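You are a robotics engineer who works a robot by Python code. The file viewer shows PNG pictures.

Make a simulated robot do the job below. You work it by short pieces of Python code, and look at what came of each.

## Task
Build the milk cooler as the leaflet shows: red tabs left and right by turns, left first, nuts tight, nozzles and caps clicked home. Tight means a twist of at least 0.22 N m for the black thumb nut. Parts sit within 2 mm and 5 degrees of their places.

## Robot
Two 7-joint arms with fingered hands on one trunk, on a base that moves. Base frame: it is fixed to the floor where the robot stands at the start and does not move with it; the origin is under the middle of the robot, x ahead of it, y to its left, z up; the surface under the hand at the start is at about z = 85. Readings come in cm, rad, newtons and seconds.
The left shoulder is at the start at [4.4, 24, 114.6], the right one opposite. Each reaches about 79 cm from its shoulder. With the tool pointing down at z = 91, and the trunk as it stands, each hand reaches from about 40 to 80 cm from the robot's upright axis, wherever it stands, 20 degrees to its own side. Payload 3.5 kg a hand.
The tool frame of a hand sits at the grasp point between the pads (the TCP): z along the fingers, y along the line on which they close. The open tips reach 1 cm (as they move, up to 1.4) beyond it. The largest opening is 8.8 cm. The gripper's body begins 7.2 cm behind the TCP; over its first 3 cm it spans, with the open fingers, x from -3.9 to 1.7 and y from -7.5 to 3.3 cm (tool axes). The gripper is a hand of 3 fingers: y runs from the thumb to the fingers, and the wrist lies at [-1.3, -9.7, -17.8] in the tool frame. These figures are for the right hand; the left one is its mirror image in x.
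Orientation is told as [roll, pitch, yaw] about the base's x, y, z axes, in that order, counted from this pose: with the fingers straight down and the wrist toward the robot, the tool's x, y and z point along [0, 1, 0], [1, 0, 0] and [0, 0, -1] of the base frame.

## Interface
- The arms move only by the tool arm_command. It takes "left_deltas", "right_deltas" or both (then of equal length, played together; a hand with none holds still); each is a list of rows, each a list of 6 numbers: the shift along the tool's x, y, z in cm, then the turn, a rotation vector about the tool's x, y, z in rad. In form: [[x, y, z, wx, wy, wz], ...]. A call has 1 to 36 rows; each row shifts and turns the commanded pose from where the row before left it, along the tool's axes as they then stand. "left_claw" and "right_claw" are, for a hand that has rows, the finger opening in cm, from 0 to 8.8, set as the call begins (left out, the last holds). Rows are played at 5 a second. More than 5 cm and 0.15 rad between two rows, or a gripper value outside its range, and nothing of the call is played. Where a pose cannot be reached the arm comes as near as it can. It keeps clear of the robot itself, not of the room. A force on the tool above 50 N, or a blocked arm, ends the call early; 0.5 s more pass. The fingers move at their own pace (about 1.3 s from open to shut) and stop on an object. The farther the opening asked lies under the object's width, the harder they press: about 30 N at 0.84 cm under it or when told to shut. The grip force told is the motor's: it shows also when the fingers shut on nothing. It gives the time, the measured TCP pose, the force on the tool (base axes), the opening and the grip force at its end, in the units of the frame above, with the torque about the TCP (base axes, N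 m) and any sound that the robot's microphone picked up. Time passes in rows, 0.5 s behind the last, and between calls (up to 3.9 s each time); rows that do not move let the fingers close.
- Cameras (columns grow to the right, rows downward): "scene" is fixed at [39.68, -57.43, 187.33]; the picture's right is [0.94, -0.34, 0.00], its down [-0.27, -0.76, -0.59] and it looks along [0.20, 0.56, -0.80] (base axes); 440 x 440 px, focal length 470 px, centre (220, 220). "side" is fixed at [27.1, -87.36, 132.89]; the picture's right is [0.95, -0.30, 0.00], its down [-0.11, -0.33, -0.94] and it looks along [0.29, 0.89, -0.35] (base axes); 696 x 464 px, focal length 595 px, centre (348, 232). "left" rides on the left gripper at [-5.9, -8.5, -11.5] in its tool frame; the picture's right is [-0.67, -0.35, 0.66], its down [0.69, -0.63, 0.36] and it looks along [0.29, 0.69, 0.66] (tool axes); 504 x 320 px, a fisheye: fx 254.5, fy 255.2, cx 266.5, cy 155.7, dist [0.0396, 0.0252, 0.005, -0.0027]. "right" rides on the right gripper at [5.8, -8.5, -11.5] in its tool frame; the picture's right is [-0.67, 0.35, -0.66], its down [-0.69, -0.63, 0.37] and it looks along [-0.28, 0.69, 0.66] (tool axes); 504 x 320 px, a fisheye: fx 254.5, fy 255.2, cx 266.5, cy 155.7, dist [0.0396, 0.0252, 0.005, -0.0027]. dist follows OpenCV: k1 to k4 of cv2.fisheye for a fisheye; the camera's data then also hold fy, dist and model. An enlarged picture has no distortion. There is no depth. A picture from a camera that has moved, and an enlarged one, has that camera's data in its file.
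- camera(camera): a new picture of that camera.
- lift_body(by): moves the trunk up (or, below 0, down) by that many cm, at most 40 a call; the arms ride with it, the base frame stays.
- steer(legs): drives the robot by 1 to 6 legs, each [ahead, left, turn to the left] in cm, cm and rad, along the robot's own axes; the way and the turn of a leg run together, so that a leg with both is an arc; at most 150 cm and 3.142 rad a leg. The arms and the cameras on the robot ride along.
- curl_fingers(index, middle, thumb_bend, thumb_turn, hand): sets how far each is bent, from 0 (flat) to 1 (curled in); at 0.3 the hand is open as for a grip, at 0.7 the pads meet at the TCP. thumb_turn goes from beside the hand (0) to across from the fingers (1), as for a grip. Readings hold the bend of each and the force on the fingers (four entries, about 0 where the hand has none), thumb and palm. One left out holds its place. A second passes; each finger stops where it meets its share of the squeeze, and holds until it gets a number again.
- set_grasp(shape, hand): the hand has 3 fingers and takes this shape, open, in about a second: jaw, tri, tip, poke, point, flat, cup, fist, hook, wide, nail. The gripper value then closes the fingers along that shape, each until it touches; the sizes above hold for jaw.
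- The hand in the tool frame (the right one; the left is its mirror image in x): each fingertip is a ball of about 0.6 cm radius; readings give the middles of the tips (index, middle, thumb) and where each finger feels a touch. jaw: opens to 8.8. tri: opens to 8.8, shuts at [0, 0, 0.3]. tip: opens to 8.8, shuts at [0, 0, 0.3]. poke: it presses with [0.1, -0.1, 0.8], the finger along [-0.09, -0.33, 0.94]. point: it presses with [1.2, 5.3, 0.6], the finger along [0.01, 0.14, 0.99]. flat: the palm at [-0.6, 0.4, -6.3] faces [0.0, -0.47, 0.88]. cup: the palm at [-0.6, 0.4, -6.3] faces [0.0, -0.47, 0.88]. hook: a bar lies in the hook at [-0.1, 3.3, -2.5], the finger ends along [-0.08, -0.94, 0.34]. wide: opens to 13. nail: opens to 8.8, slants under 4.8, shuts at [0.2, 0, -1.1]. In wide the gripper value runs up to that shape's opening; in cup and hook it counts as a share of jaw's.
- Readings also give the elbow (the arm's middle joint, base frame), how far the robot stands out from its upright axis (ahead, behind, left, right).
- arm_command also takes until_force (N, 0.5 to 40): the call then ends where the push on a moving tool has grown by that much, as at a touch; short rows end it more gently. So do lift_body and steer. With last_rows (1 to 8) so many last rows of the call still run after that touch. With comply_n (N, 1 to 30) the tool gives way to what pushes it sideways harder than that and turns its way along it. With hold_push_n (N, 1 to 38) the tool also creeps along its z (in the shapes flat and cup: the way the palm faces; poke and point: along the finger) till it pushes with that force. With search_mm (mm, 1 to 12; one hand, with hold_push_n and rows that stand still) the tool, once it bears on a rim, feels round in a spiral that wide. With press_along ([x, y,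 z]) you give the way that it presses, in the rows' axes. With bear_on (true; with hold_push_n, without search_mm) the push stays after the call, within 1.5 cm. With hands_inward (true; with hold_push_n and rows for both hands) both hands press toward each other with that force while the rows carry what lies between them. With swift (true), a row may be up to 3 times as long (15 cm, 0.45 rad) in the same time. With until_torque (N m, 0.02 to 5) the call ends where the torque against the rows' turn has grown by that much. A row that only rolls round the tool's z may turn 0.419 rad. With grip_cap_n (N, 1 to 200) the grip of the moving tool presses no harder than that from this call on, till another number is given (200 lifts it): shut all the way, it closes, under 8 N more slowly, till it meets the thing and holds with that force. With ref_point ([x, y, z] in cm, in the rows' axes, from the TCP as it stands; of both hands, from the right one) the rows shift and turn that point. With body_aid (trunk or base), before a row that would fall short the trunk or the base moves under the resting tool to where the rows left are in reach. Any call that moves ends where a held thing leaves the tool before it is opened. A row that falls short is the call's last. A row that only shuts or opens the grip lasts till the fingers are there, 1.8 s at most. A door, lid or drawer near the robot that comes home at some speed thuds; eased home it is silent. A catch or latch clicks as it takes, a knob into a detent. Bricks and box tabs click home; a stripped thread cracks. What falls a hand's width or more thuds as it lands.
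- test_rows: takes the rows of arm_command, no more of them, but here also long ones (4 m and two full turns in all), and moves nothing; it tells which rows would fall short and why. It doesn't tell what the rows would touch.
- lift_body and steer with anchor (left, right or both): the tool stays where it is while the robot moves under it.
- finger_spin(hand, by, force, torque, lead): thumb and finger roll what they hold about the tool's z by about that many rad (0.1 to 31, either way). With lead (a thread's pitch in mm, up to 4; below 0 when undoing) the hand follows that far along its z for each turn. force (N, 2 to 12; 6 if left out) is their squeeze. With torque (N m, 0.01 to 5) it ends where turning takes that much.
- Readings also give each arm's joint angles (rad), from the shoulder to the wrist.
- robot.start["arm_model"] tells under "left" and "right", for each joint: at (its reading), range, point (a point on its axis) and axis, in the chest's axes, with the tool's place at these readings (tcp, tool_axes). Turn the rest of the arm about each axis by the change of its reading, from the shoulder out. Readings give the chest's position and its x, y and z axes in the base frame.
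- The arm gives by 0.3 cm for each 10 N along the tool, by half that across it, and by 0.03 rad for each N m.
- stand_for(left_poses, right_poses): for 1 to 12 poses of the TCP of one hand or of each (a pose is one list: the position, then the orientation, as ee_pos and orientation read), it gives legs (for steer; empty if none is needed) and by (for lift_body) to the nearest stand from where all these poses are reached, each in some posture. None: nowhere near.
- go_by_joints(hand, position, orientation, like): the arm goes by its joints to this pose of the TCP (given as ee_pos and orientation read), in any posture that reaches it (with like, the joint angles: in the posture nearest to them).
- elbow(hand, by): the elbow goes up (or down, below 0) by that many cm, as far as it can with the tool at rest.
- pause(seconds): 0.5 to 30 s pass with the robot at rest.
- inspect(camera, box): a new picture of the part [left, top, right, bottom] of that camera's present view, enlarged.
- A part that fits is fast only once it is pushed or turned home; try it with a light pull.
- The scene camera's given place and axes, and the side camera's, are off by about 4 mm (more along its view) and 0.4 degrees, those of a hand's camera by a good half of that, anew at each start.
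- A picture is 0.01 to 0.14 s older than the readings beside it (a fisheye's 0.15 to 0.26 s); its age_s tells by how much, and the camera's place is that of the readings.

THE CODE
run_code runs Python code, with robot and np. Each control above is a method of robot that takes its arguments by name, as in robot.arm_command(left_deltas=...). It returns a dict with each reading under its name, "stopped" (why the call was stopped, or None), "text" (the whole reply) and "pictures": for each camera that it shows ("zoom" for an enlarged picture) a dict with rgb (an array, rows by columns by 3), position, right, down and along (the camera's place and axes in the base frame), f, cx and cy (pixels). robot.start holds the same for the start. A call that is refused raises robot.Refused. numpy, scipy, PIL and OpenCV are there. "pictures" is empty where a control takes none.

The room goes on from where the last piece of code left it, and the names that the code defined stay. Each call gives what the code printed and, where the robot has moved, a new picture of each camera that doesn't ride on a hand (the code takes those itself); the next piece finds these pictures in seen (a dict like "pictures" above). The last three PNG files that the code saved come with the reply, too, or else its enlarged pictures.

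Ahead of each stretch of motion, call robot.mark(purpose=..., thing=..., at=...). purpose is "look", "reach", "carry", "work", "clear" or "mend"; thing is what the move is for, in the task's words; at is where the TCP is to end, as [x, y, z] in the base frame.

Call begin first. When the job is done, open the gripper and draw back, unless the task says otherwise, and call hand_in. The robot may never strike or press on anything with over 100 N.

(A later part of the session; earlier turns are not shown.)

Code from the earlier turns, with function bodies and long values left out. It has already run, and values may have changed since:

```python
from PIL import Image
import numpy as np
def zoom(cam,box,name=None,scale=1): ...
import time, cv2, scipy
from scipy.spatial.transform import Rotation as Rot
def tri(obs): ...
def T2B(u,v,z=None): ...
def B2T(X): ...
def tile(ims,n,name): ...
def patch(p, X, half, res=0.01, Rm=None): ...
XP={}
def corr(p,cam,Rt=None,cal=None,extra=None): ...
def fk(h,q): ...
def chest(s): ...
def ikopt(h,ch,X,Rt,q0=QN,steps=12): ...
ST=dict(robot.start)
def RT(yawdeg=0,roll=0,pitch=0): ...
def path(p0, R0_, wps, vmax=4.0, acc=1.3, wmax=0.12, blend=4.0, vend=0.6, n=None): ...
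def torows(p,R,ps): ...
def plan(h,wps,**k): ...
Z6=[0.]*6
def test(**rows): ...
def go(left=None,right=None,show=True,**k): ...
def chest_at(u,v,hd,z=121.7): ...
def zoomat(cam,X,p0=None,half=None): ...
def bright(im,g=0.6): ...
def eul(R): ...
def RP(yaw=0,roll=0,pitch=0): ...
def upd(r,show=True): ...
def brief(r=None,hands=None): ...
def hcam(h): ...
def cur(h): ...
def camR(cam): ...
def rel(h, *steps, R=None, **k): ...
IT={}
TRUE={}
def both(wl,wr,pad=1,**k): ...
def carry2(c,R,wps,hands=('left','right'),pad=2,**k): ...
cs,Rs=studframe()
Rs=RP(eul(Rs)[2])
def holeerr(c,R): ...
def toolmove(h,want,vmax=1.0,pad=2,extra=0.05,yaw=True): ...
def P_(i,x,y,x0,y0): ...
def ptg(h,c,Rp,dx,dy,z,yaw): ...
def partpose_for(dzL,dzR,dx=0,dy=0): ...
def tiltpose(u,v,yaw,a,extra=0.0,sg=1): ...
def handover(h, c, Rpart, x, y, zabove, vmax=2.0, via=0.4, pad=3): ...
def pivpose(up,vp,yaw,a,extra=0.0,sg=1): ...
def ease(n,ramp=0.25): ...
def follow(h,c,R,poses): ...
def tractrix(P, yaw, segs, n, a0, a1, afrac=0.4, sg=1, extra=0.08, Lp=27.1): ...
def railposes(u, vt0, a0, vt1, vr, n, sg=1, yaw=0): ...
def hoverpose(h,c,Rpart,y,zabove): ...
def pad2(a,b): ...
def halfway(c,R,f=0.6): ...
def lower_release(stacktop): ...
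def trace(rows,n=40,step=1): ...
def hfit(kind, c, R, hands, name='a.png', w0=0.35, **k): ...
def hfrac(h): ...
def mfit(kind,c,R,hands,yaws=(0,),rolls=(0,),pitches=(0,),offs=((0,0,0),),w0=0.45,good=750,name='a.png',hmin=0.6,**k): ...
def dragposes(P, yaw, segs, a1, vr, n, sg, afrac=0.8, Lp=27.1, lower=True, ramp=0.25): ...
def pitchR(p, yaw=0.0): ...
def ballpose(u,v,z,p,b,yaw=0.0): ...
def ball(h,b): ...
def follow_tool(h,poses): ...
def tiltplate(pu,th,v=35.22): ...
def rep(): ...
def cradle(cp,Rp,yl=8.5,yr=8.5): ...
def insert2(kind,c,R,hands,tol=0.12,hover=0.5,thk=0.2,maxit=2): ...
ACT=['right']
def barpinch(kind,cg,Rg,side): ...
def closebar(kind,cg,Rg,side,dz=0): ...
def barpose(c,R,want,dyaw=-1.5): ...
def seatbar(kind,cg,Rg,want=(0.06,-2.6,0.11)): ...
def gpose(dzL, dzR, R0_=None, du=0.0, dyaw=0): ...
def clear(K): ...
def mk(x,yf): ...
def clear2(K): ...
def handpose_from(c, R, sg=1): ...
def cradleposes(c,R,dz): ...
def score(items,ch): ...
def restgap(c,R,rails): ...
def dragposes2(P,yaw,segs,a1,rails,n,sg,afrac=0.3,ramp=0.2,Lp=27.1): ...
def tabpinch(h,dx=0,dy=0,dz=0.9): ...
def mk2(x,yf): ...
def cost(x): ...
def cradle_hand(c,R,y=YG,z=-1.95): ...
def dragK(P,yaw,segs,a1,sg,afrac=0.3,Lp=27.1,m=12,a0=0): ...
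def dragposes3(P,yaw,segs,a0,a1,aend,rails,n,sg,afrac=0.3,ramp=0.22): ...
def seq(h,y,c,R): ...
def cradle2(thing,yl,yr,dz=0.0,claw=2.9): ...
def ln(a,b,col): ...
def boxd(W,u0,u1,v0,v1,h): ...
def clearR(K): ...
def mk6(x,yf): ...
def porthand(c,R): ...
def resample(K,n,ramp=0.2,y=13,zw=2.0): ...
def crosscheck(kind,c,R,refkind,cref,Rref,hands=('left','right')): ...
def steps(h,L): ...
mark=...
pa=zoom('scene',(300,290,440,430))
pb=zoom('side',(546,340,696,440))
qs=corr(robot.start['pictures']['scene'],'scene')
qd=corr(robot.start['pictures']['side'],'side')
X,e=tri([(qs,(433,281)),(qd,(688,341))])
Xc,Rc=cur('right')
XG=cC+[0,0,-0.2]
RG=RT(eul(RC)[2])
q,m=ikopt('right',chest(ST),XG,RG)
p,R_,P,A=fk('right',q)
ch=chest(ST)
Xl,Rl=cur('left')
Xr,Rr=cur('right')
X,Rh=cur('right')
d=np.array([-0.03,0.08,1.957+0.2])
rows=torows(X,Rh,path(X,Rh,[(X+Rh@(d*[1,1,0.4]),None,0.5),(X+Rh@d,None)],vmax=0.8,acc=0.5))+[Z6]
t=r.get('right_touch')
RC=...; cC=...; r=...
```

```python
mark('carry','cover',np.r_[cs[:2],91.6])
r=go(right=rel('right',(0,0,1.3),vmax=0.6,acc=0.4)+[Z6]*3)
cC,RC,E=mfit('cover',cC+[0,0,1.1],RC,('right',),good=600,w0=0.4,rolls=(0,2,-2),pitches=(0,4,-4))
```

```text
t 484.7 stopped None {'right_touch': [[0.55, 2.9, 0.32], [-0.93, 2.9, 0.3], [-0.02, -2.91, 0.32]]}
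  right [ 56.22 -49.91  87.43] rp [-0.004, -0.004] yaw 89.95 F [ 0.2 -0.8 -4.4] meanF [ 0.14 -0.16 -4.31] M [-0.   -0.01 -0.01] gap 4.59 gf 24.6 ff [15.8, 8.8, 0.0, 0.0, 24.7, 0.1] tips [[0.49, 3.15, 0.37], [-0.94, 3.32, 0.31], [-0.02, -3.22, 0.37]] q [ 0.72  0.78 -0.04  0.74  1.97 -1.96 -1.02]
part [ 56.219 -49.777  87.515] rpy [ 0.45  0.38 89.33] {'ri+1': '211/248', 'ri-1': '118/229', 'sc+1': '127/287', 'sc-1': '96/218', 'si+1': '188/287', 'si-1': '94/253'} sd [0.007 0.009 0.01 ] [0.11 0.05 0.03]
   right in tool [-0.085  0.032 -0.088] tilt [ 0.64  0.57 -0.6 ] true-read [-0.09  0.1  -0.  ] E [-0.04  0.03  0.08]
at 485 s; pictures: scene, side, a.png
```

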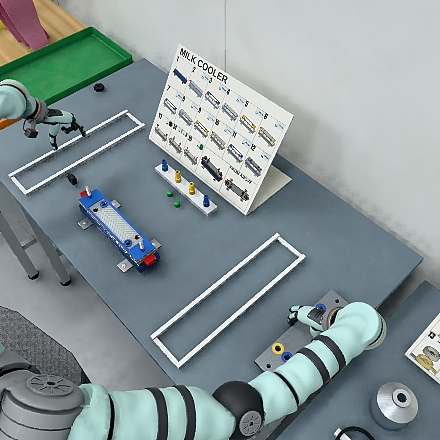

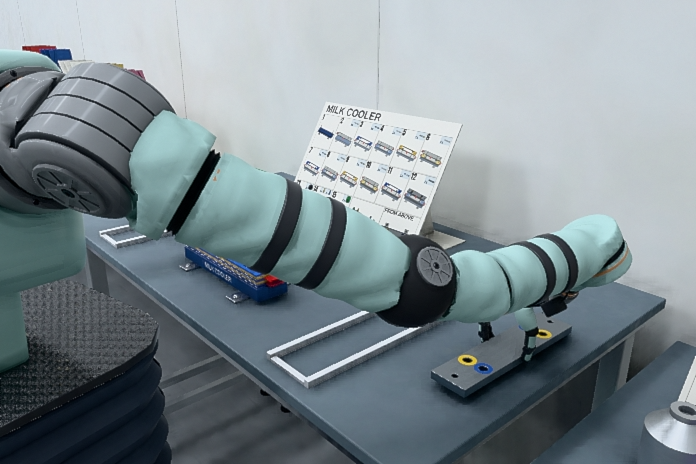

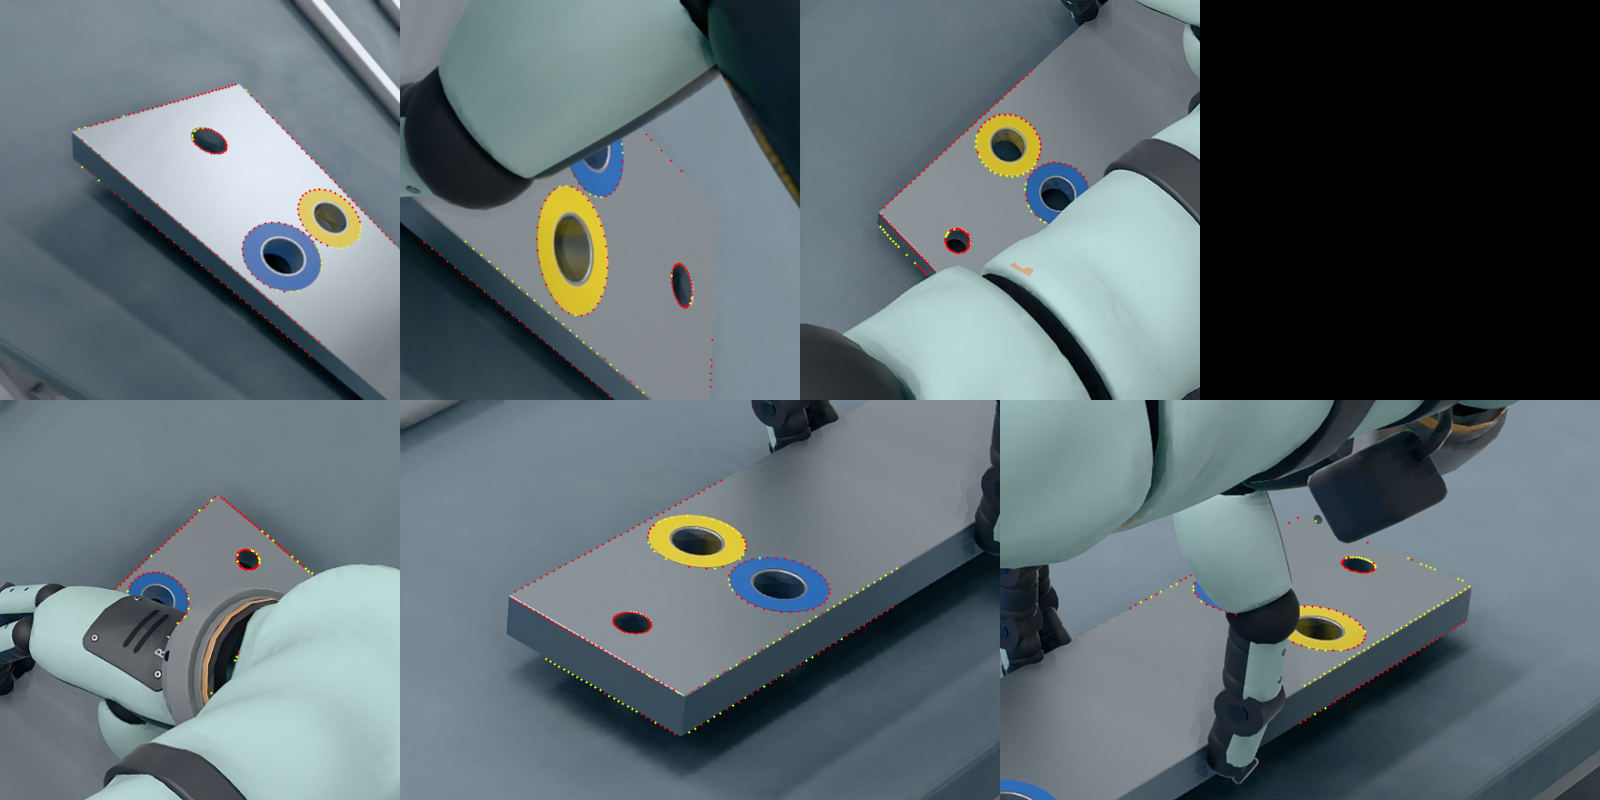

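```python
import inspect as _i
print(cC,RC,cs,Rs)
print(IT,TRUE)
brief(ST) if _i.signature(brief).parameters else brief()
```

```text
[ 71.40470024 -23.23069614  87.51471294] [[-0.38804295 -0.92162914  0.0047329 ]
 [ 0.92161758 -0.38799101  0.00916614]
 [-0.00661146  0.00791878  0.99994679]] [37.71793147 18.68805054 94.77211534] [[ 0.91785619 -0.39691311  0.        ]
 [ 0.39691311  0.91785619  0.        ]
 [ 0.          0.          1.        ]]
{'left': (array([-8.85737266, -0.48739178,  0.12255132]), array([[ 0.00912516,  0.99994312, -0.00552169],
       [ 0.9961141 , -0.00860621,  0.08765059],
       [ 0.08759808, -0.00630006, -0.99613598]])), 'right': (array([-0.08505586,  0.03227044, -0.0876093 ]), array([[-0.01049727,  0.99988126, -0.01128163],
       [ 0.9998949 ,  0.0106089 ,  0.00988149],
       [ 0.01      , -0.01117672, -0.99988753]]))} {'left': (array([34.71920882, 27.0700833 , 90.63699824]), array([[-0.386628  ,  0.91912694,  0.07566011],
       [ 0.92221467,  0.38587073,  0.02497782],
       [-0.00623724,  0.07943199, -0.99682077]])), 'right': (array([ 71.33964442, -23.29374838,  87.4267162 ]), array([[-0.91749971, -0.39773287,  0.00168799],
       [-0.39772281,  0.91749513,  0.00438754],
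       [-0.00329379,  0.00335421, -0.99998895]]))}
t 484.7 stopped None {'left hand out of reach, approached as far as the arm can': 'row 4 (row 4: the arm is stretched; short by 0.3 cm and 0.017 rad)', 'right_touch': [[0.55, 2.9, 0.32], [-0.93, 2.9, 0.3], [-0.02, -2.91, 0.32]]}
  right [ 56.22 -49.91  87.43] rp [-0.004, -0.004] yaw 89.95 F [ 0.2 -0.8 -4.4] meanF [ 0.14 -0.16 -4.31] M [-0.   -0.01 -0.01] gap 4.59 gf 24.6 ff [15.8, 8.8, 0.0, 0.0, 24.7, 0.1] tips [[0.49, 3.15, 0.37], [-0.94, 3.32, 0.31], [-0.02, -3.22, 0.37]] q [ 0.72  0.78 -0.04  0.74  1.97 -1.96 -1.02]
at 485 s; pictures: none, as the robot has not moved
```

```python
Rmid=Rot.from_rotvec(Rot.from_matrix(Rs@RC.T).as_rotvec()*0.5).as_matrix()@RC
R1_=Rot.from_rotvec(Rot.from_matrix(Rs@RC.T).as_rotvec()*0.05).as_matrix()@RC
wps=[(cC+T2B(-0.5,1.5,6.5),R1_,3),(T2B(49,-27,99.0),Rmid,6),(cs+T2B(0.3,-2,3.8),Rs,1.5),(cs+[0,0,1.2+0.75],Rs)]
rows,(ce,Re)=carry2(cC,RC,wps,hands=('right',),vmax=3.0,acc=0.8,pad=2)
print(len(rows['right']))
test(**rows)
trace(rows,step=3)
```

```text
26
test: every row is in reach
right [[56.2, -49.8, 88.1], [55.4, -47.4, 93.9], [52.8, -39.2, 96.1], [50.2, -31.0, 98.0], [47.9, -22.5, 98.9], [45.8, -13.9, 98.7], [43.7, -5.3, 98.6], [42.3, 0.8, 97.8], [42.1, 2.1, 96.7]]
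at 485 s; pictures: scene, side
```

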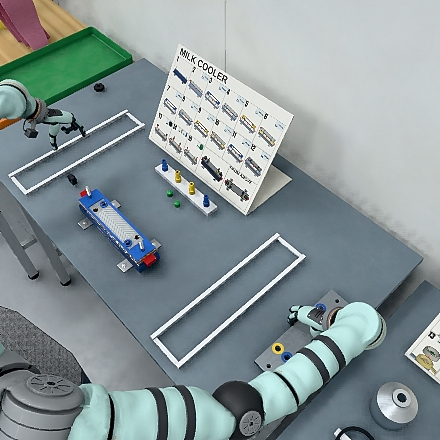

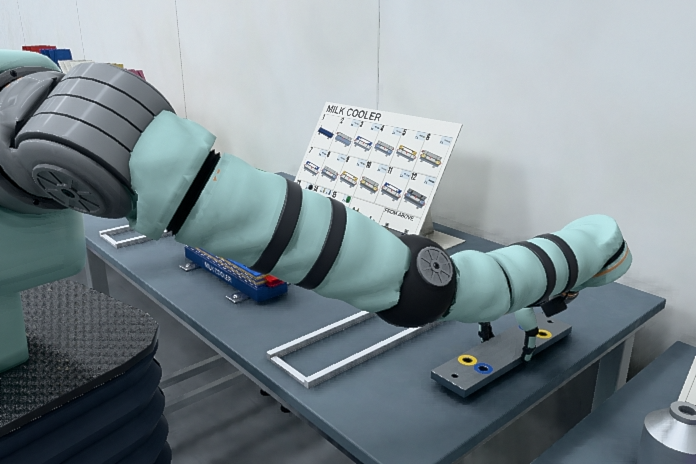

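```python
mark('carry','grey cover',cs+[0,0,-3.1])
r=go(**rows)
cC,RC,E=mfit('cover',ce,Re,('right',),good=700,w0=0.4)
holeerr(cC,RC)
```

```text
t 490.8 stopped None {'right_touch': [[0.53, 2.88, 0.16], [-0.9, 2.88, 0.31], [0.0, -2.92, 0.24]]}
  right [41.93  2.28 96.41] rp [-0.011, -0.008] yaw 0.79 F [ 0.2  0.1 -4.3] meanF [ 0.15  0.05 -4.73] M [ 0.    0.01 -0.02] gap 4.57 gf 25.0 ff [15.7, 9.1, 0.0, 0.0, 24.8, 0.0] tips [[0.49, 3.15, 0.37], [-0.94, 3.32, 0.31], [-0.01, -3.21, 0.24]] q [ 1.15 -0.01 -0.96  1.34  1.03 -2.2   2.18]
part [41.87   2.138 96.442] rpy [-0.25  0.12  0.97] {'ri+1': '171/250', 'ri-1': '146/233', 'sc+1': '0/250', 'sc-1': '169/290', 'si+1': '6/250', 'si-1': '103/290'} sd [0.012 0.015 0.017] [0.08 0.12 0.06]
   right in tool [-0.123  0.034  0.001] tilt [0.45 0.53 0.27] true-read [-0.09 -0.02  0.03] E [-0.27  0.17  0.07]
hole - stud {'SL': array([-0.389,  0.041,  1.62 ]), 'SR': array([0.045, 0.038, 1.721])}
at 491 s; pictures: scene, side, a.png
```

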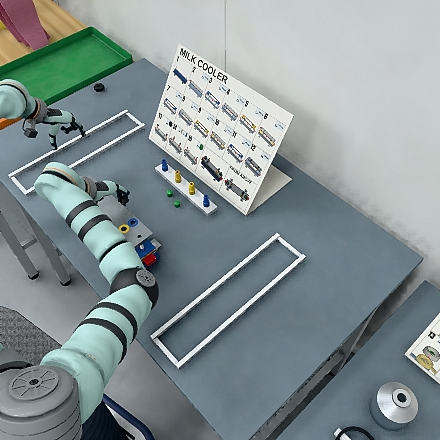

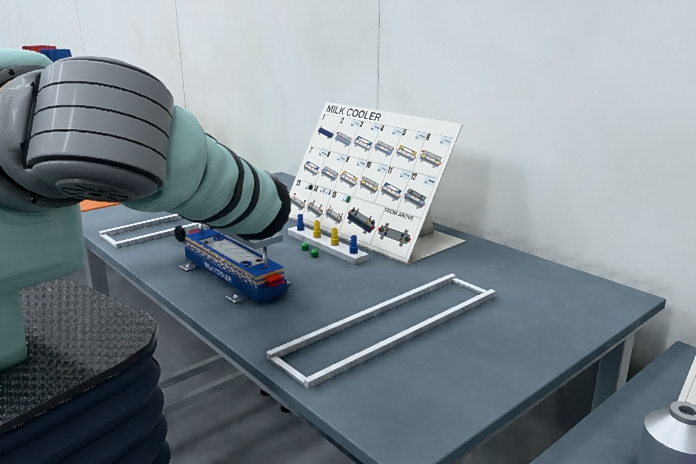

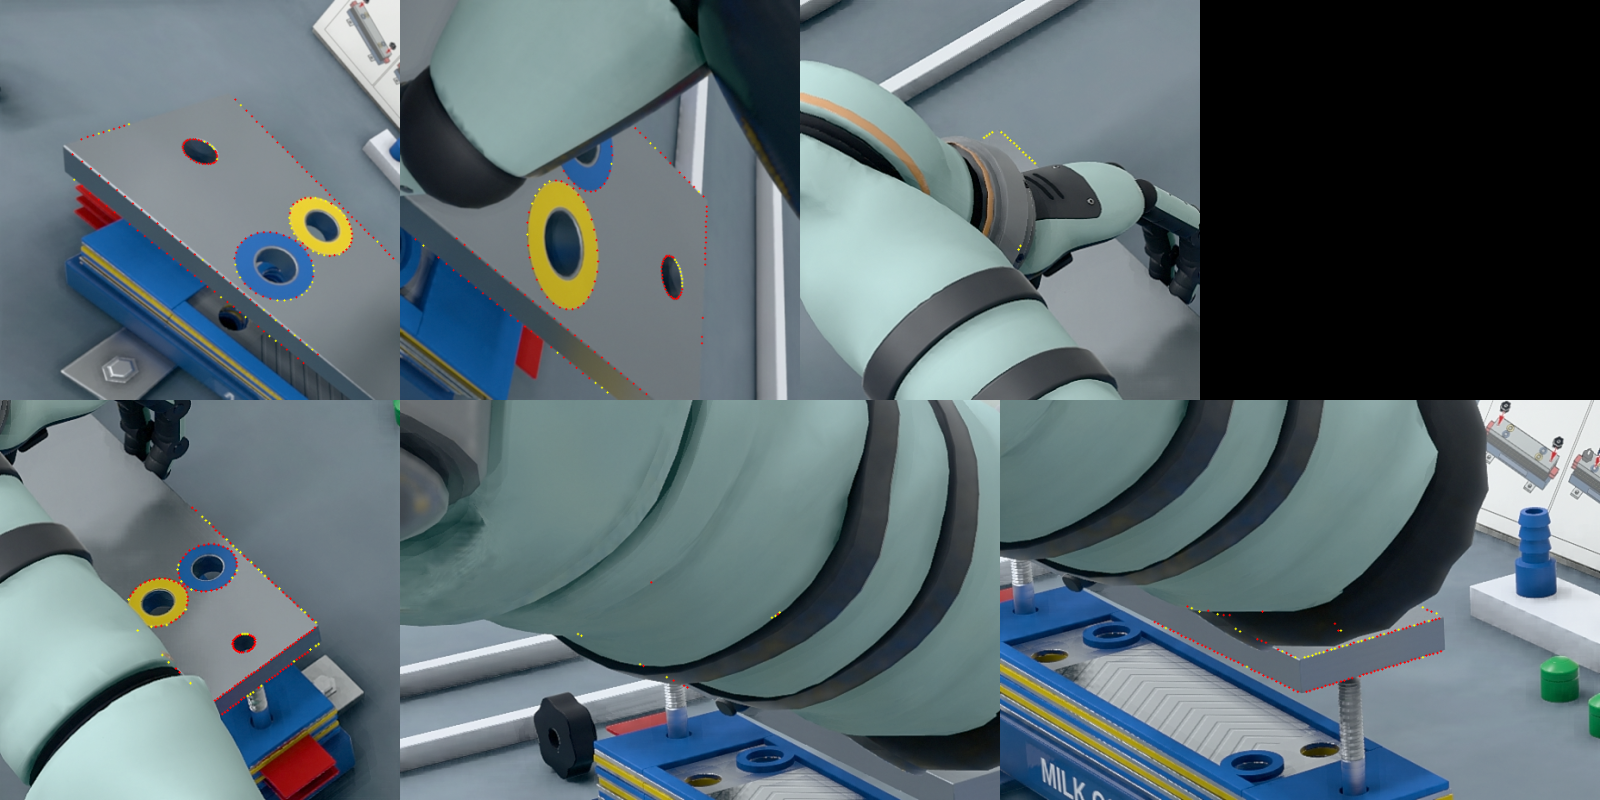

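```python
c1,R1=halfway(cC,RC,0.95)
rows,(ce,Re)=carry2(cC,RC,[(c1+[0,0,1.2+0.25],R1)],hands=('right',),vmax=0.35,acc=0.4,pad=2)
r=go(**rows)
cC,RC,E=mfit('cover',ce,Re,('right',),good=400,w0=0.35)
holeerr(cC,RC)
a=zoomat('side',XP['SL'],half=25)['rgb'];b=zoomat('side',XP['SR'],half=25)['rgb']
Image.fromarray(bright(np.hstack([a,b]),0.7)).save('b.png')
```

```text
t 491.6 stopped None {'right_touch': [[0.47, 2.93, 0.26], [-0.93, 2.92, 0.39], [0.07, -2.94, 0.36]]}
  right [42.29  2.26 96.19] rp [-0.007, -0.011] yaw -0.18 F [ 0.1 -0.4 -4.9] meanF [-0.4   0.27 -4.32] M [-0.01 -0.03  0.03] gap 4.57 gf 25.0 ff [15.5, 9.2, 0.0, 0.1, 24.7, 0.0] tips [[0.49, 3.15, 0.37], [-0.94, 3.32, 0.31], [-0.01, -3.21, 0.24]] q [ 1.15 -0.02 -0.96  1.33  1.02 -2.2   2.2 ]
part [42.053  2.115 96.306] rpy [-0.05 -0.17  0.32] {'ri+1': '183/249', 'ri-1': '149/235', 'sc+1': '12/250', 'sc-1': '167/290', 'si+1': '5/250', 'si-1': '83/290'} sd [0.01  0.015 0.017] [0.07 0.12 0.05]
   right in tool [-0.1    0.03  -0.008] tilt [0.38 0.43 0.56] true-read [-0.26 -0.04  0.11] E [-0.05  0.21  0.15]
hole - stud {'SL': array([-0.076,  0.02 ,  1.525]), 'SR': array([0.099, 0.014, 1.544])}
at 492 s; pictures: scene, side, a.png, b.png
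```

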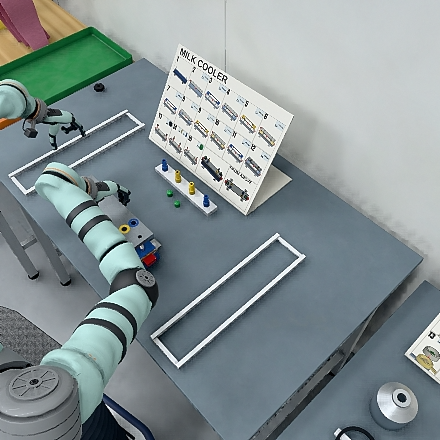

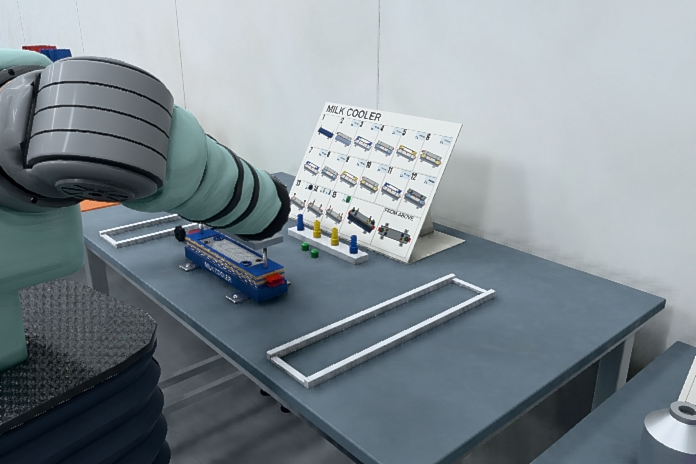

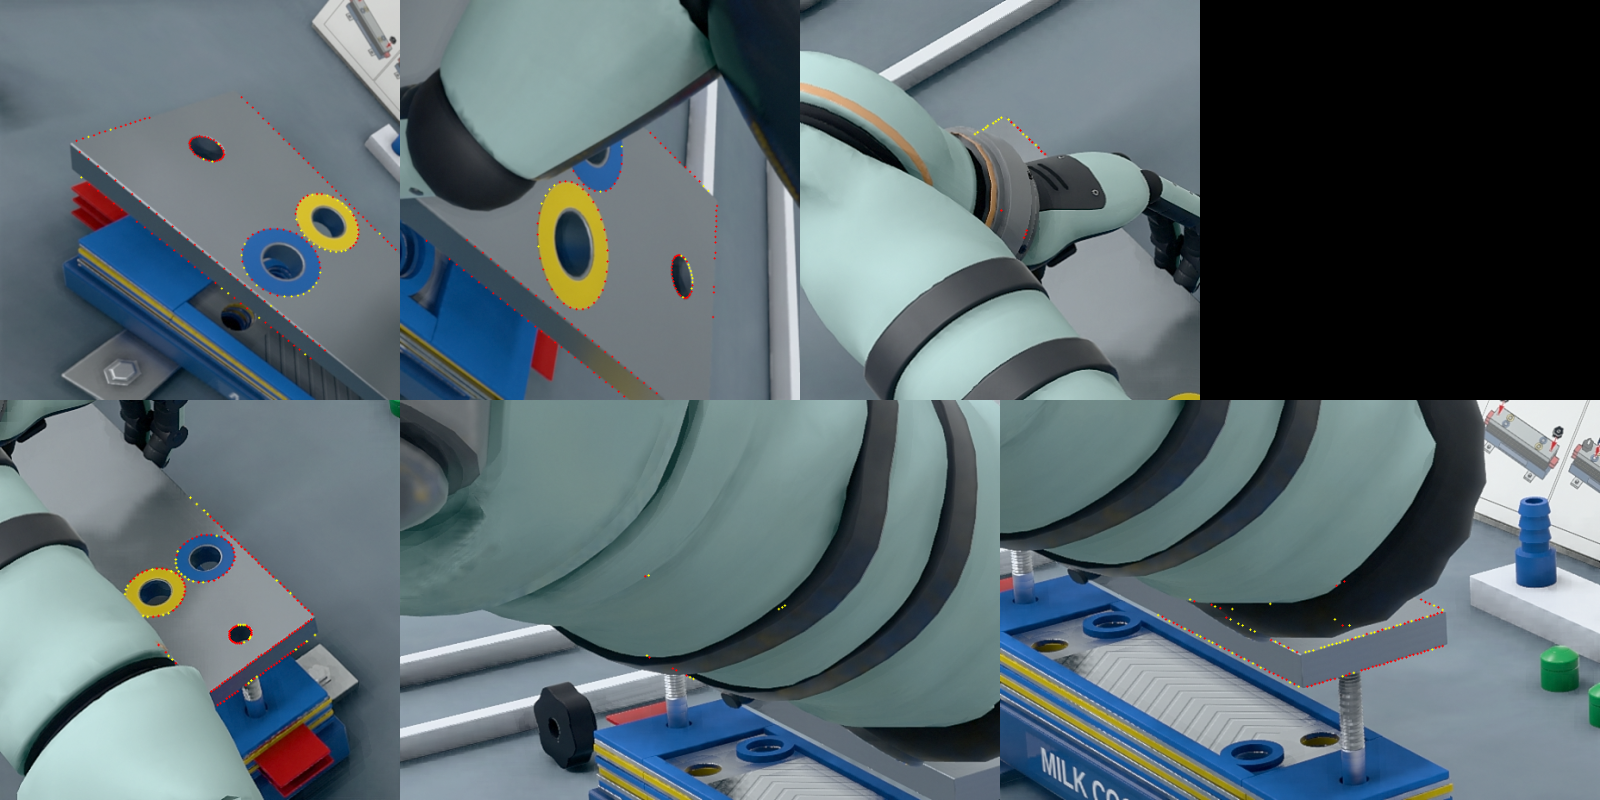

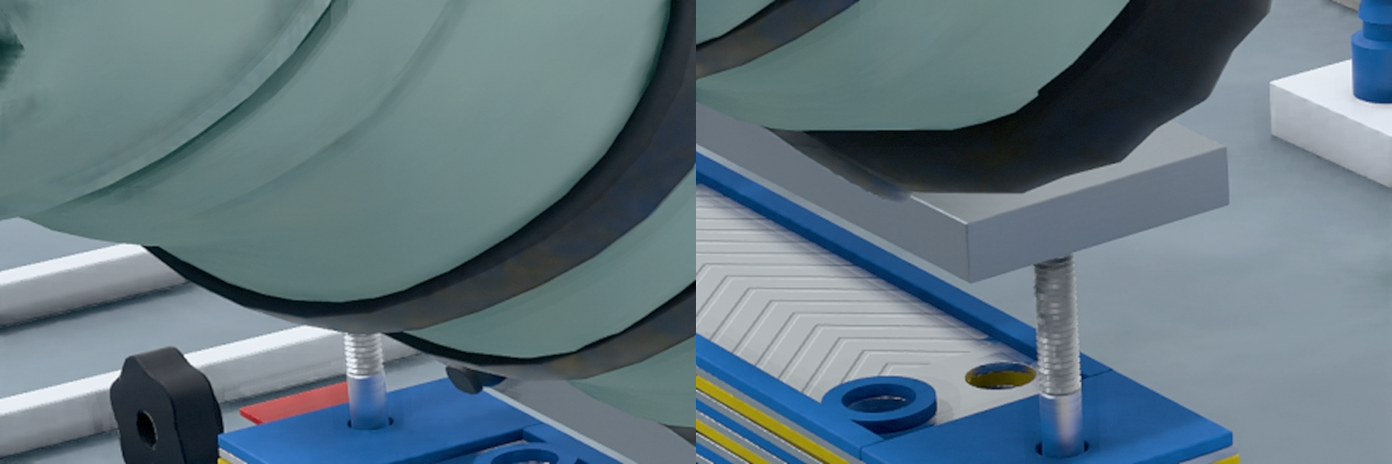

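```python
c1,R1=halfway(cC,RC,0.65)
rows,(ce,Re)=carry2(cC,RC,[(c1+[0,0,1.2+0.2],R1,0.05),(c1+[0,0,-0.6],R1)],hands=('right',),vmax=0.3,acc=0.4,pad=2)
r=go(**rows,until_force=5)
cC,RC,E=mfit('cover',cC+(cur('right')[0]-TRUE['right'][0])*[0,0,1],Re,('right',),good=400,w0=0.35)
holeerr(cC,RC)
```

```text
t 493.7 stopped None {'right_touch': [[0.47, 2.97, 0.32], [-0.94, 2.89, 0.29], [0.01, -2.9, 0.33]]}
  right [42.22  2.17 94.19] rp [-0.008, -0.012] yaw -0.75 F [ 0.1  0.1 -4.4] meanF [-0.12  0.04 -5.  ] M [ 0.01 -0.02  0.  ] gap 4.57 gf 25.2 ff [15.7, 8.8, 0.0, 0.1, 24.7, 0.1] tips [[0.49, 3.15, 0.37], [-0.91, 3.19, 0.31], [-0.03, -3.21, 0.23]] q [ 1.13 -0.02 -0.99  1.31  0.98 -2.14  2.18]
part [42.027  2.021 94.229] rpy [ 2.13 -0.26 -0.52] {'ri+1': '193/247', 'ri-1': '154/234', 'sc+1': '17/250', 'sc-1': '143/290', 'si+1': '24/250', 'si-1': '108/290'} sd [0.009 0.015 0.013] [0.06 0.12 0.05]
   right in tool [-0.06   0.021  0.005] tilt [2.56 0.26 0.23] true-read [-0.21 -0.08  0.04] E [-0.05  0.23  0.06]
hole - stud {'SL': array([ 0.066, -0.082, -0.113]), 'SR': array([-0.094, -0.072, -0.972])}
at 494 s; pictures: scene, side, a.png
```

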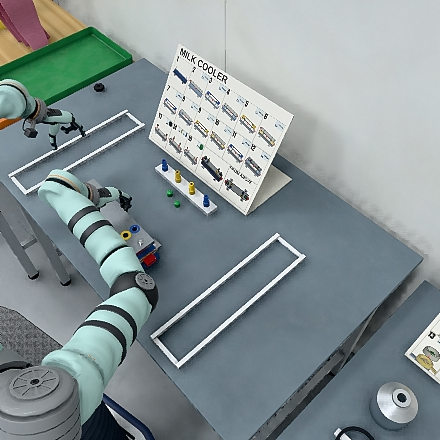

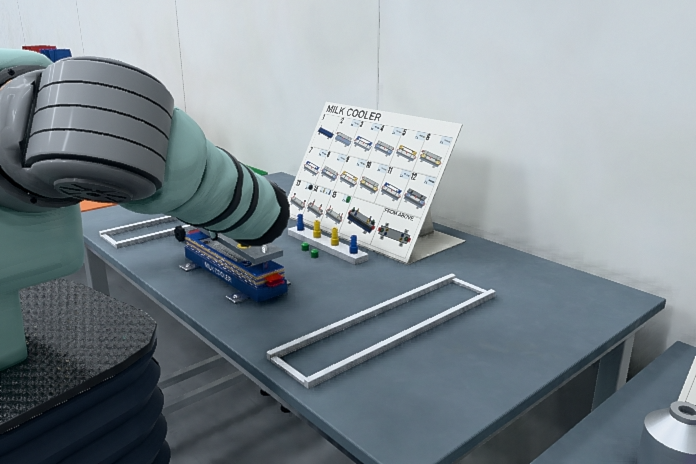

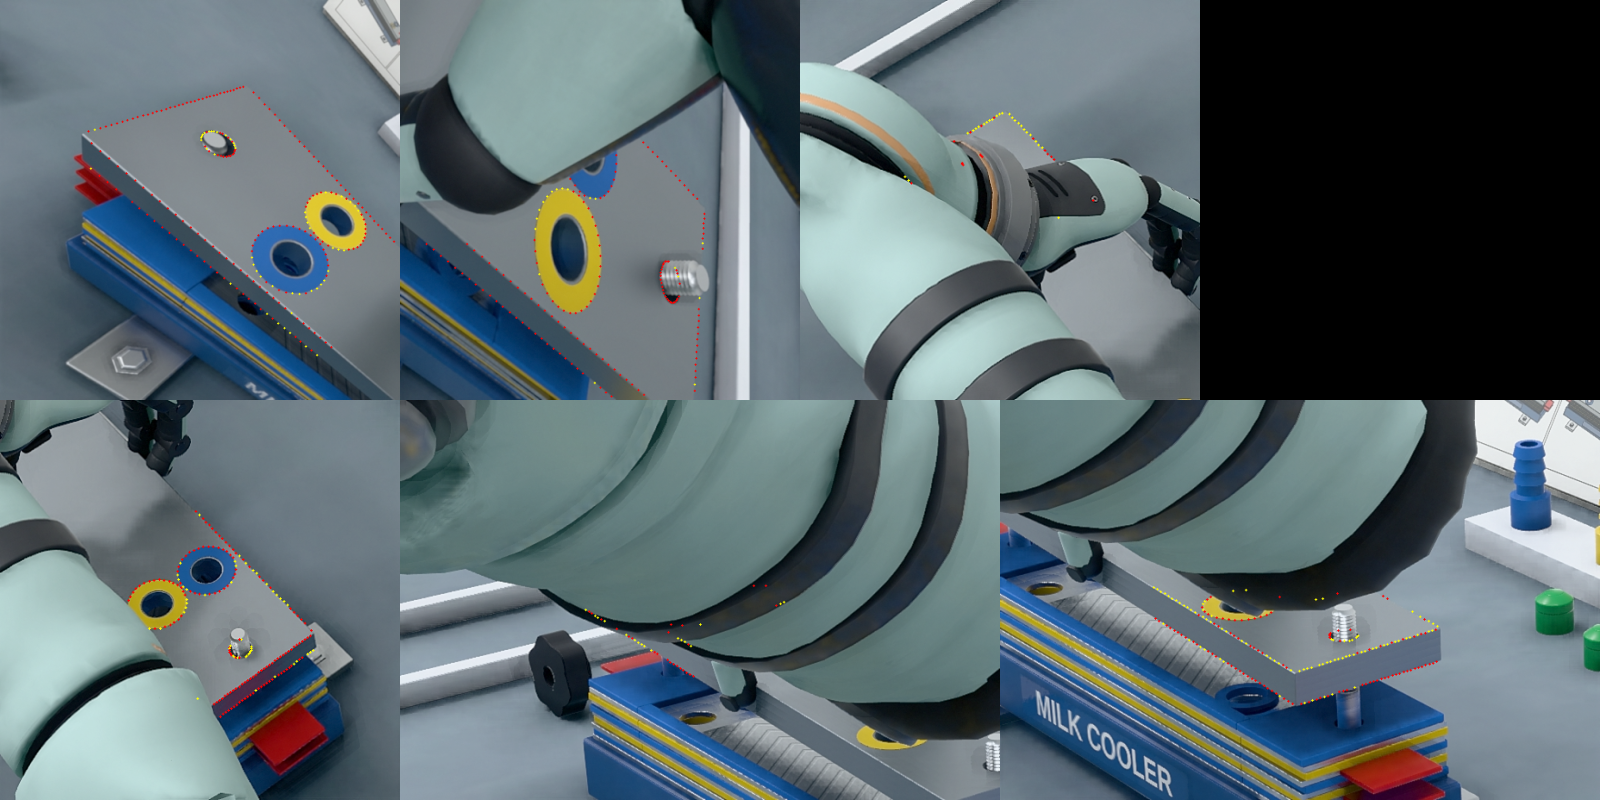

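```python
c1,R1=halfway(cC,RC,0.75)
print(c1,Rot.from_matrix(Rs.T@R1).as_euler('xyz',degrees=True))
z=lambda c,zz: np.r_[c[:2],zz]
rows,(ce,Re)=carry2(cC,RC,[(z(c1,93.4),R1,0.1),(z(c1,91.35),R1)],hands=('right',),vmax=0.35,acc=0.4,pad=2)
r=go(**rows,until_force=6)
cC,RC,E=mfit('cover',z(c1,cur('right')[0][2]),Re,('right',),good=400,w0=0.35)
holeerr(cC,RC)
```

```text
[37.72232948 18.66906325 94.77211534] [-0.00022864 -0.00188434 -0.10114155]
t 496.3 stopped stopped in row 10 (right hand): the force on the tool changed by as much as was asked; the commanded pose now lies on the row's line, as far along as the tool got {'right_touch': [[0.42, 2.91, 0.32], [-0.91, 2.92, 0.36], [0.05, -2.92, 0.23]]}
  right [42.29  2.21 91.63] rp [-0.043, -0.005] yaw -0.41 F [ 0.8  1.  -2. ] meanF None M [-0.02 -0.    0.02] gap 4.56 gf 24.5 ff [15.7, 8.7, 0.1, 0.0, 24.9, 0.0] tips [[0.49, 3.15, 0.37], [-0.91, 3.19, 0.31], [-0.03, -3.21, 0.23]] q [ 1.17 -0.01 -1.1   1.22  1.01 -2.04  2.18]
part [42.089  2.145 91.725] rpy [-0.04 -0.1  -0.26] {'ri+1': '182/249', 'ri-1': '130/233', 'sc+1': '7/250', 'sc-1': '137/290', 'si+1': '101/250', 'si-1': '185/290'} sd [0.007 0.014 0.009] [0.05 0.1  0.04]
   right in tool [-0.051  0.012 -0.016] tilt [2.37 0.01 0.18] true-read [-0.21 -0.02  0.08] E [-0.15  0.16  0.09]
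hole - stud {'SL': array([ 0.077,  0.05 , -3.055]), 'SR': array([ 0.017,  0.044, -3.041])}
at 496 s; pictures: scene, side, a.png
```

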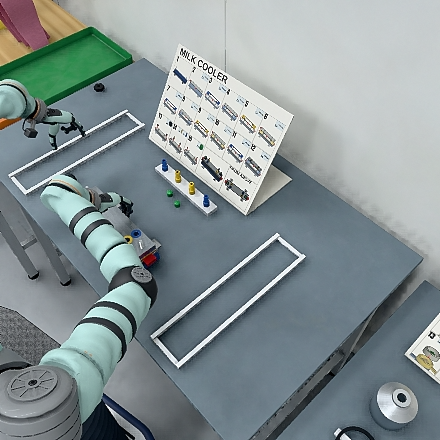

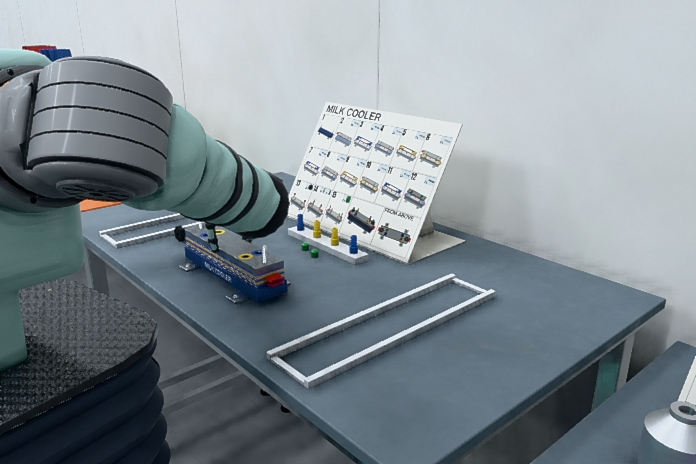

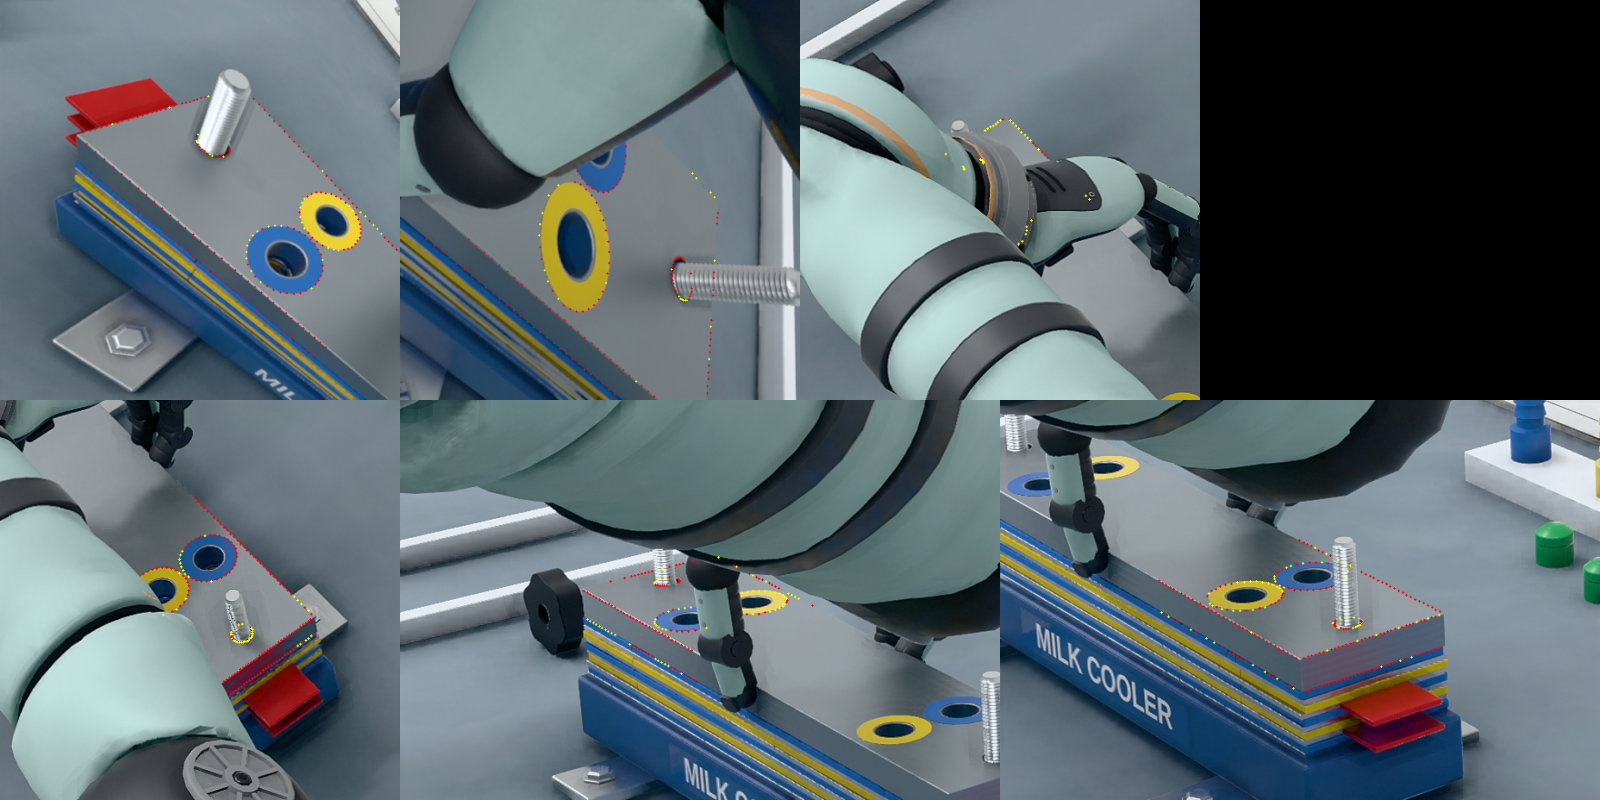

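```python
N1=T2B(43,26,86.8);N2=T2B(72.6,56.35,86.3)
pl=hcam('left')
ims=[zoomat('left',N1,pl,half=24)['rgb'],zoomat('scene',N1,half=18)['rgb'],zoomat('side',N1,half=18)['rgb'],zoomat('scene',N2,half=18)['rgb']]
Image.fromarray(bright(np.hstack([cv2.resize(i,(int(i.shape[1]*450/i.shape[0]),450)) for i in ims]),0.6)).save('a.png')
```

```text
at 496 s; pictures: none, as the robot has not moved
```

```python
print([i.shape for i in ims])
Image.fromarray(bright(np.hstack([cv2.resize(i,(int(i.shape[1]*400/i.shape[0]),400)) for i in ims]),0.6)).save('c.png')
import os;print(os.getcwd(),os.listdir('.')[:20])
```

```text
[(504, 504, 3), (440, 440, 3), (464, 696, 3), (440, 440, 3)]
/workdir/runs/start0 ['now.json', '.link', '.new', 'a.png', '.mark', 'c.png', '.shown', 'printed.txt', 'left.png', 'pics', 'b.png', 'right.png']
at 496 s; pictures: c.png
```

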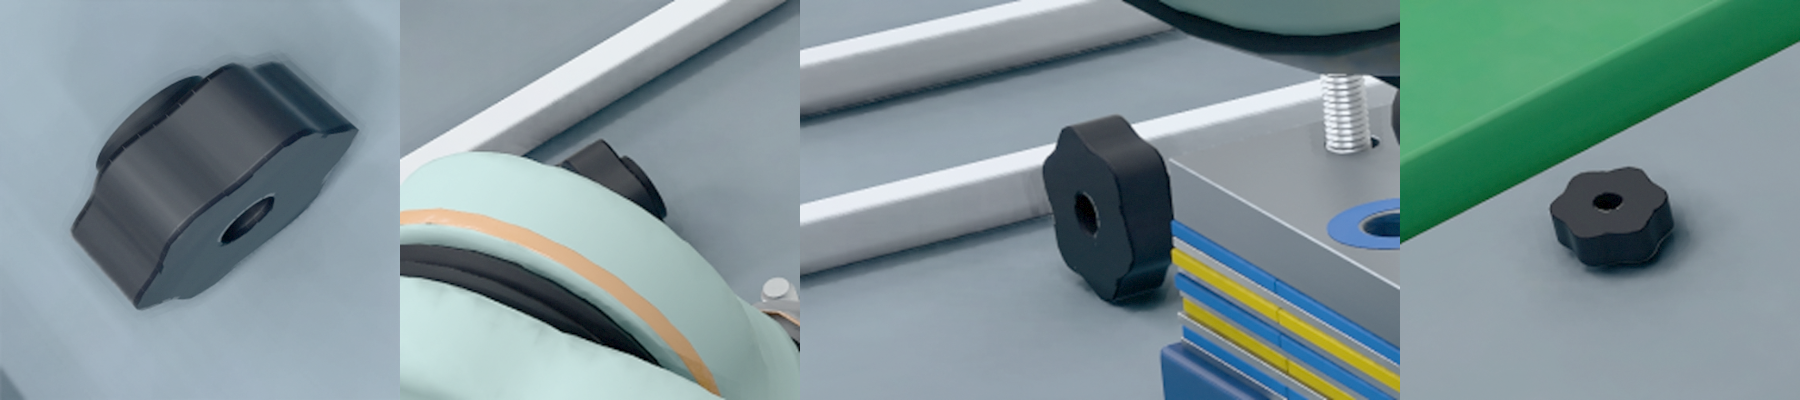

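```python
pL=corr(zoomat('left',N1,pl,half=24),'left',camR('left'));pS=corr(zoomat('side',N1,half=18),'side')
k=504/400;kS=464/400
X,e=tri([(pL,np.array([247*k,219*k])),(pS,np.array([(1087-800)*kS,213*kS]))]);print(B2T(X),e)
Rm=np.stack([T2B(0,0,1),T2B(0,1,0),-T2B(1,0,0)],1)
out=[]
for p in(pL,pS):
    im,_=patch(p,X,2.4,0.01,Rm);im=bright(im,0.5).copy();cv2.circle(im,(240,240),180,(255,0,0),1);cv2.circle(im,(240,240),150,(255,255,0),1);cv2.circle(im,(240,240),40,(255,0,0),1);out.append(im)
# top-down view of rim top
im,_=patch(pL,X+[0,0,1.7],2.4,0.01);out.append(bright(im,0.5))
pc=corr(zoomat('scene',N2,half=18),'scene')
im,_=patch(pc,T2B(72.6,56.35,86.58),2.4,0.01);im=bright(im,0.5).copy();cv2.circle(im,(240,240),180,(255,0,0),1);cv2.circle(im,(240,240),150,(255,255,0),1);out.append(im)
tile(out,4,'a.png')
print(B2T(ST['right_elbow']) if 'right_elbow' in ST else ST.keys())
```

```text
[42.37298828 25.70524892 86.89943254] [0.0323510482750757, 0.032351048275076635]
[ 29.45920486 -26.91953471 109.53      ]
at 496 s; pictures: a.png
```

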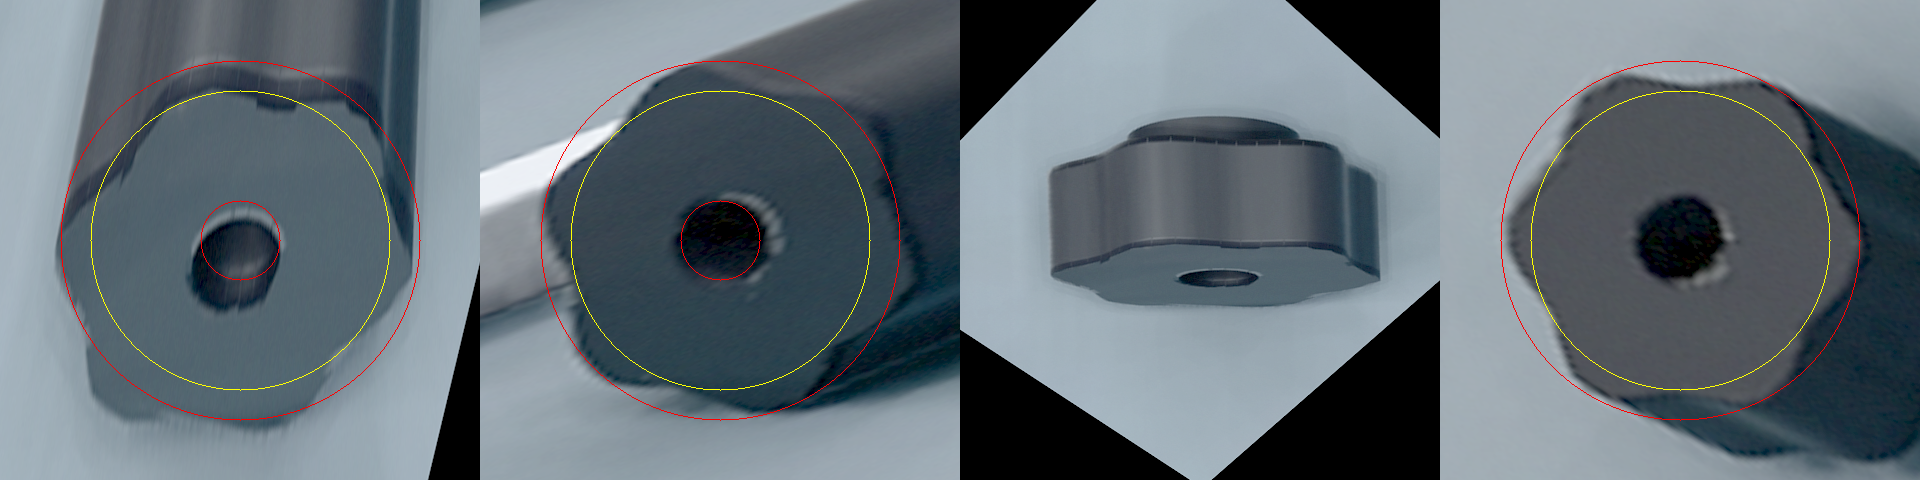

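```python
import time
def bestyaw(h,ch,pts,yaws):
    b=None
    for y in yaws:
        m=min(score([(h,T2B(*p),RT(y)) for p in pts],ch))
        if b is None or m>b[0]: b=(round(m,2),y)
    return b
t0=time.time()
for (u,v,hd) in[(3,16,-10),(3,16,0),(3,16,10),(3,20,0),(0,16,5),(3,12,10)]:
  for z in(118,122):
    ch=chest_at(u,v,hd,z)
    print((u,v,hd,z),'N2 L',bestyaw('left',ch,[(72.6,56.35,86.4)],(-20,0,20,40)),'N1 R',bestyaw('right',ch,[(45,25.7,86.4)],(20,40,60,80)),'N1 L',bestyaw('left',ch,[(45,25.7,86.4)],(-60,-40,-20,0)),
      'SL L',bestyaw('left',ch,[(42,13.6,95.8),(42,13.6,92.8)],(-80,-60,-40,-20)),'SR R',bestyaw('right',ch,[(42,-9.4,95.8),(42,-9.4,92.8)],(-20,0,20,40)),'SR L',bestyaw('left',ch,[(42,-9.4,93)],(-100,-80,-60)),round(time.time()-t0))
```

```text
(3, 16, -10, 118) N2 L (np.float64(0.54), 20) N1 R (np.float64(0.62), 60) N1 L (np.float64(0.31), -60) SL L (np.float64(0.33), -80) SR R (np.float64(0.32), 40) SR L (np.float64(0.59), -80) 0
(3, 16, -10, 122) N2 L (np.float64(0.3), 20) N1 R (np.float64(0.56), 60) N1 L (np.float64(0.44), -60) SL L (np.float64(0.42), -80) SR R (np.float64(0.41), 40) SR L (np.float64(0.54), -80) 1
(3, 16, 0, 118) N2 L (np.float64(0.16), 20) N1 R (np.float64(0.85), 80) N1 L (np.float64(0.47), -60) SL L (np.float64(0.5), -80) SR R (np.float64(0.2), 40) SR L (np.float64(0.17), -80) 1
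(3, 16, 0, 122) N2 L (np.float64(-1.43), 20) N1 R (np.float64(0.79), 80) N1 L (np.float64(0.6), -60) SL L (np.float64(0.59), -80) SR R (np.float64(0.28), 40) SR L (np.float64(0.1), -80) 2
(3, 16, 10, 118) N2 L (np.float64(-3.02), 20) N1 R (np.float64(0.72), 80) N1 L (np.float64(0.64), -60) SL L (np.float64(0.68), -80) SR R (np.float64(0.09), 40) SR L (np.float64(-0.3), -60) 2
(3, 16, 10, 122) N2 L (np.float64(-4.52), 20) N1 R (np.float64(0.85), 80) N1 L (np.float64(0.77), -60) SL L (np.float64(0.77), -80) SR R (np.float64(0.18), 40) SR L (np.float64(-0.37), -60) 3
(3, 20, 0, 118) N2 L (np.float64(0.29), 20) N1 R (np.float64(0.81), 80) N1 L (np.float64(0.5), -60) SL L (np.float64(0.59), -80) SR R (np.float64(0.27), 40) SR L (np.float64(-0.15), -80) 3
(3, 20, 0, 122) N2 L (np.float64(-0.18), 20) N1 R (np.float64(0.86), 80) N1 L (np.float64(0.63), -60) SL L (np.float64(0.67), -80) SR R (np.float64(0.34), 40) SR L (np.float64(-0.24), -60) 4
(0, 16, 5, 118) N2 L (np.float64(-3.06), 20) N1 R (np.float64(0.87), 80) N1 L (np.float64(0.67), -60) SL L (np.float64(0.71), -80) SR R (np.float64(0.25), 40) SR L (np.float64(-0.12), -60) 4
(0, 16, 5, 122) N2 L (np.float64(-5.87), 0) N1 R (np.float64(0.88), 60) N1 L (np.float64(0.81), -60) SL L (np.float64(0.8), -80) SR R (np.float64(0.32), 40) SR L (np.float64(-0.13), -100) 5
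(3, 12, 10, 118) N2 L (np.float64(-4.24), 0) N1 R (np.float64(0.83), 80) N1 L (np.float64(0.62), -60) SL L (np.float64(0.61), -80) SR R (np.float64(0.05), 40) SR L (np.float64(0.01), -60) 5
(3, 12, 10, 122) N2 L (np.float64(-5.66), 20) N1 R (np.float64(0.89), 80) N1 L (np.float64(0.75), -60) SL L (np.float64(0.7), -80) SR R (np.float64(0.12), 40) SR L (np.float64(-0.04), -60) 6
at 496 s; pictures: none, as the robot has not moved
```

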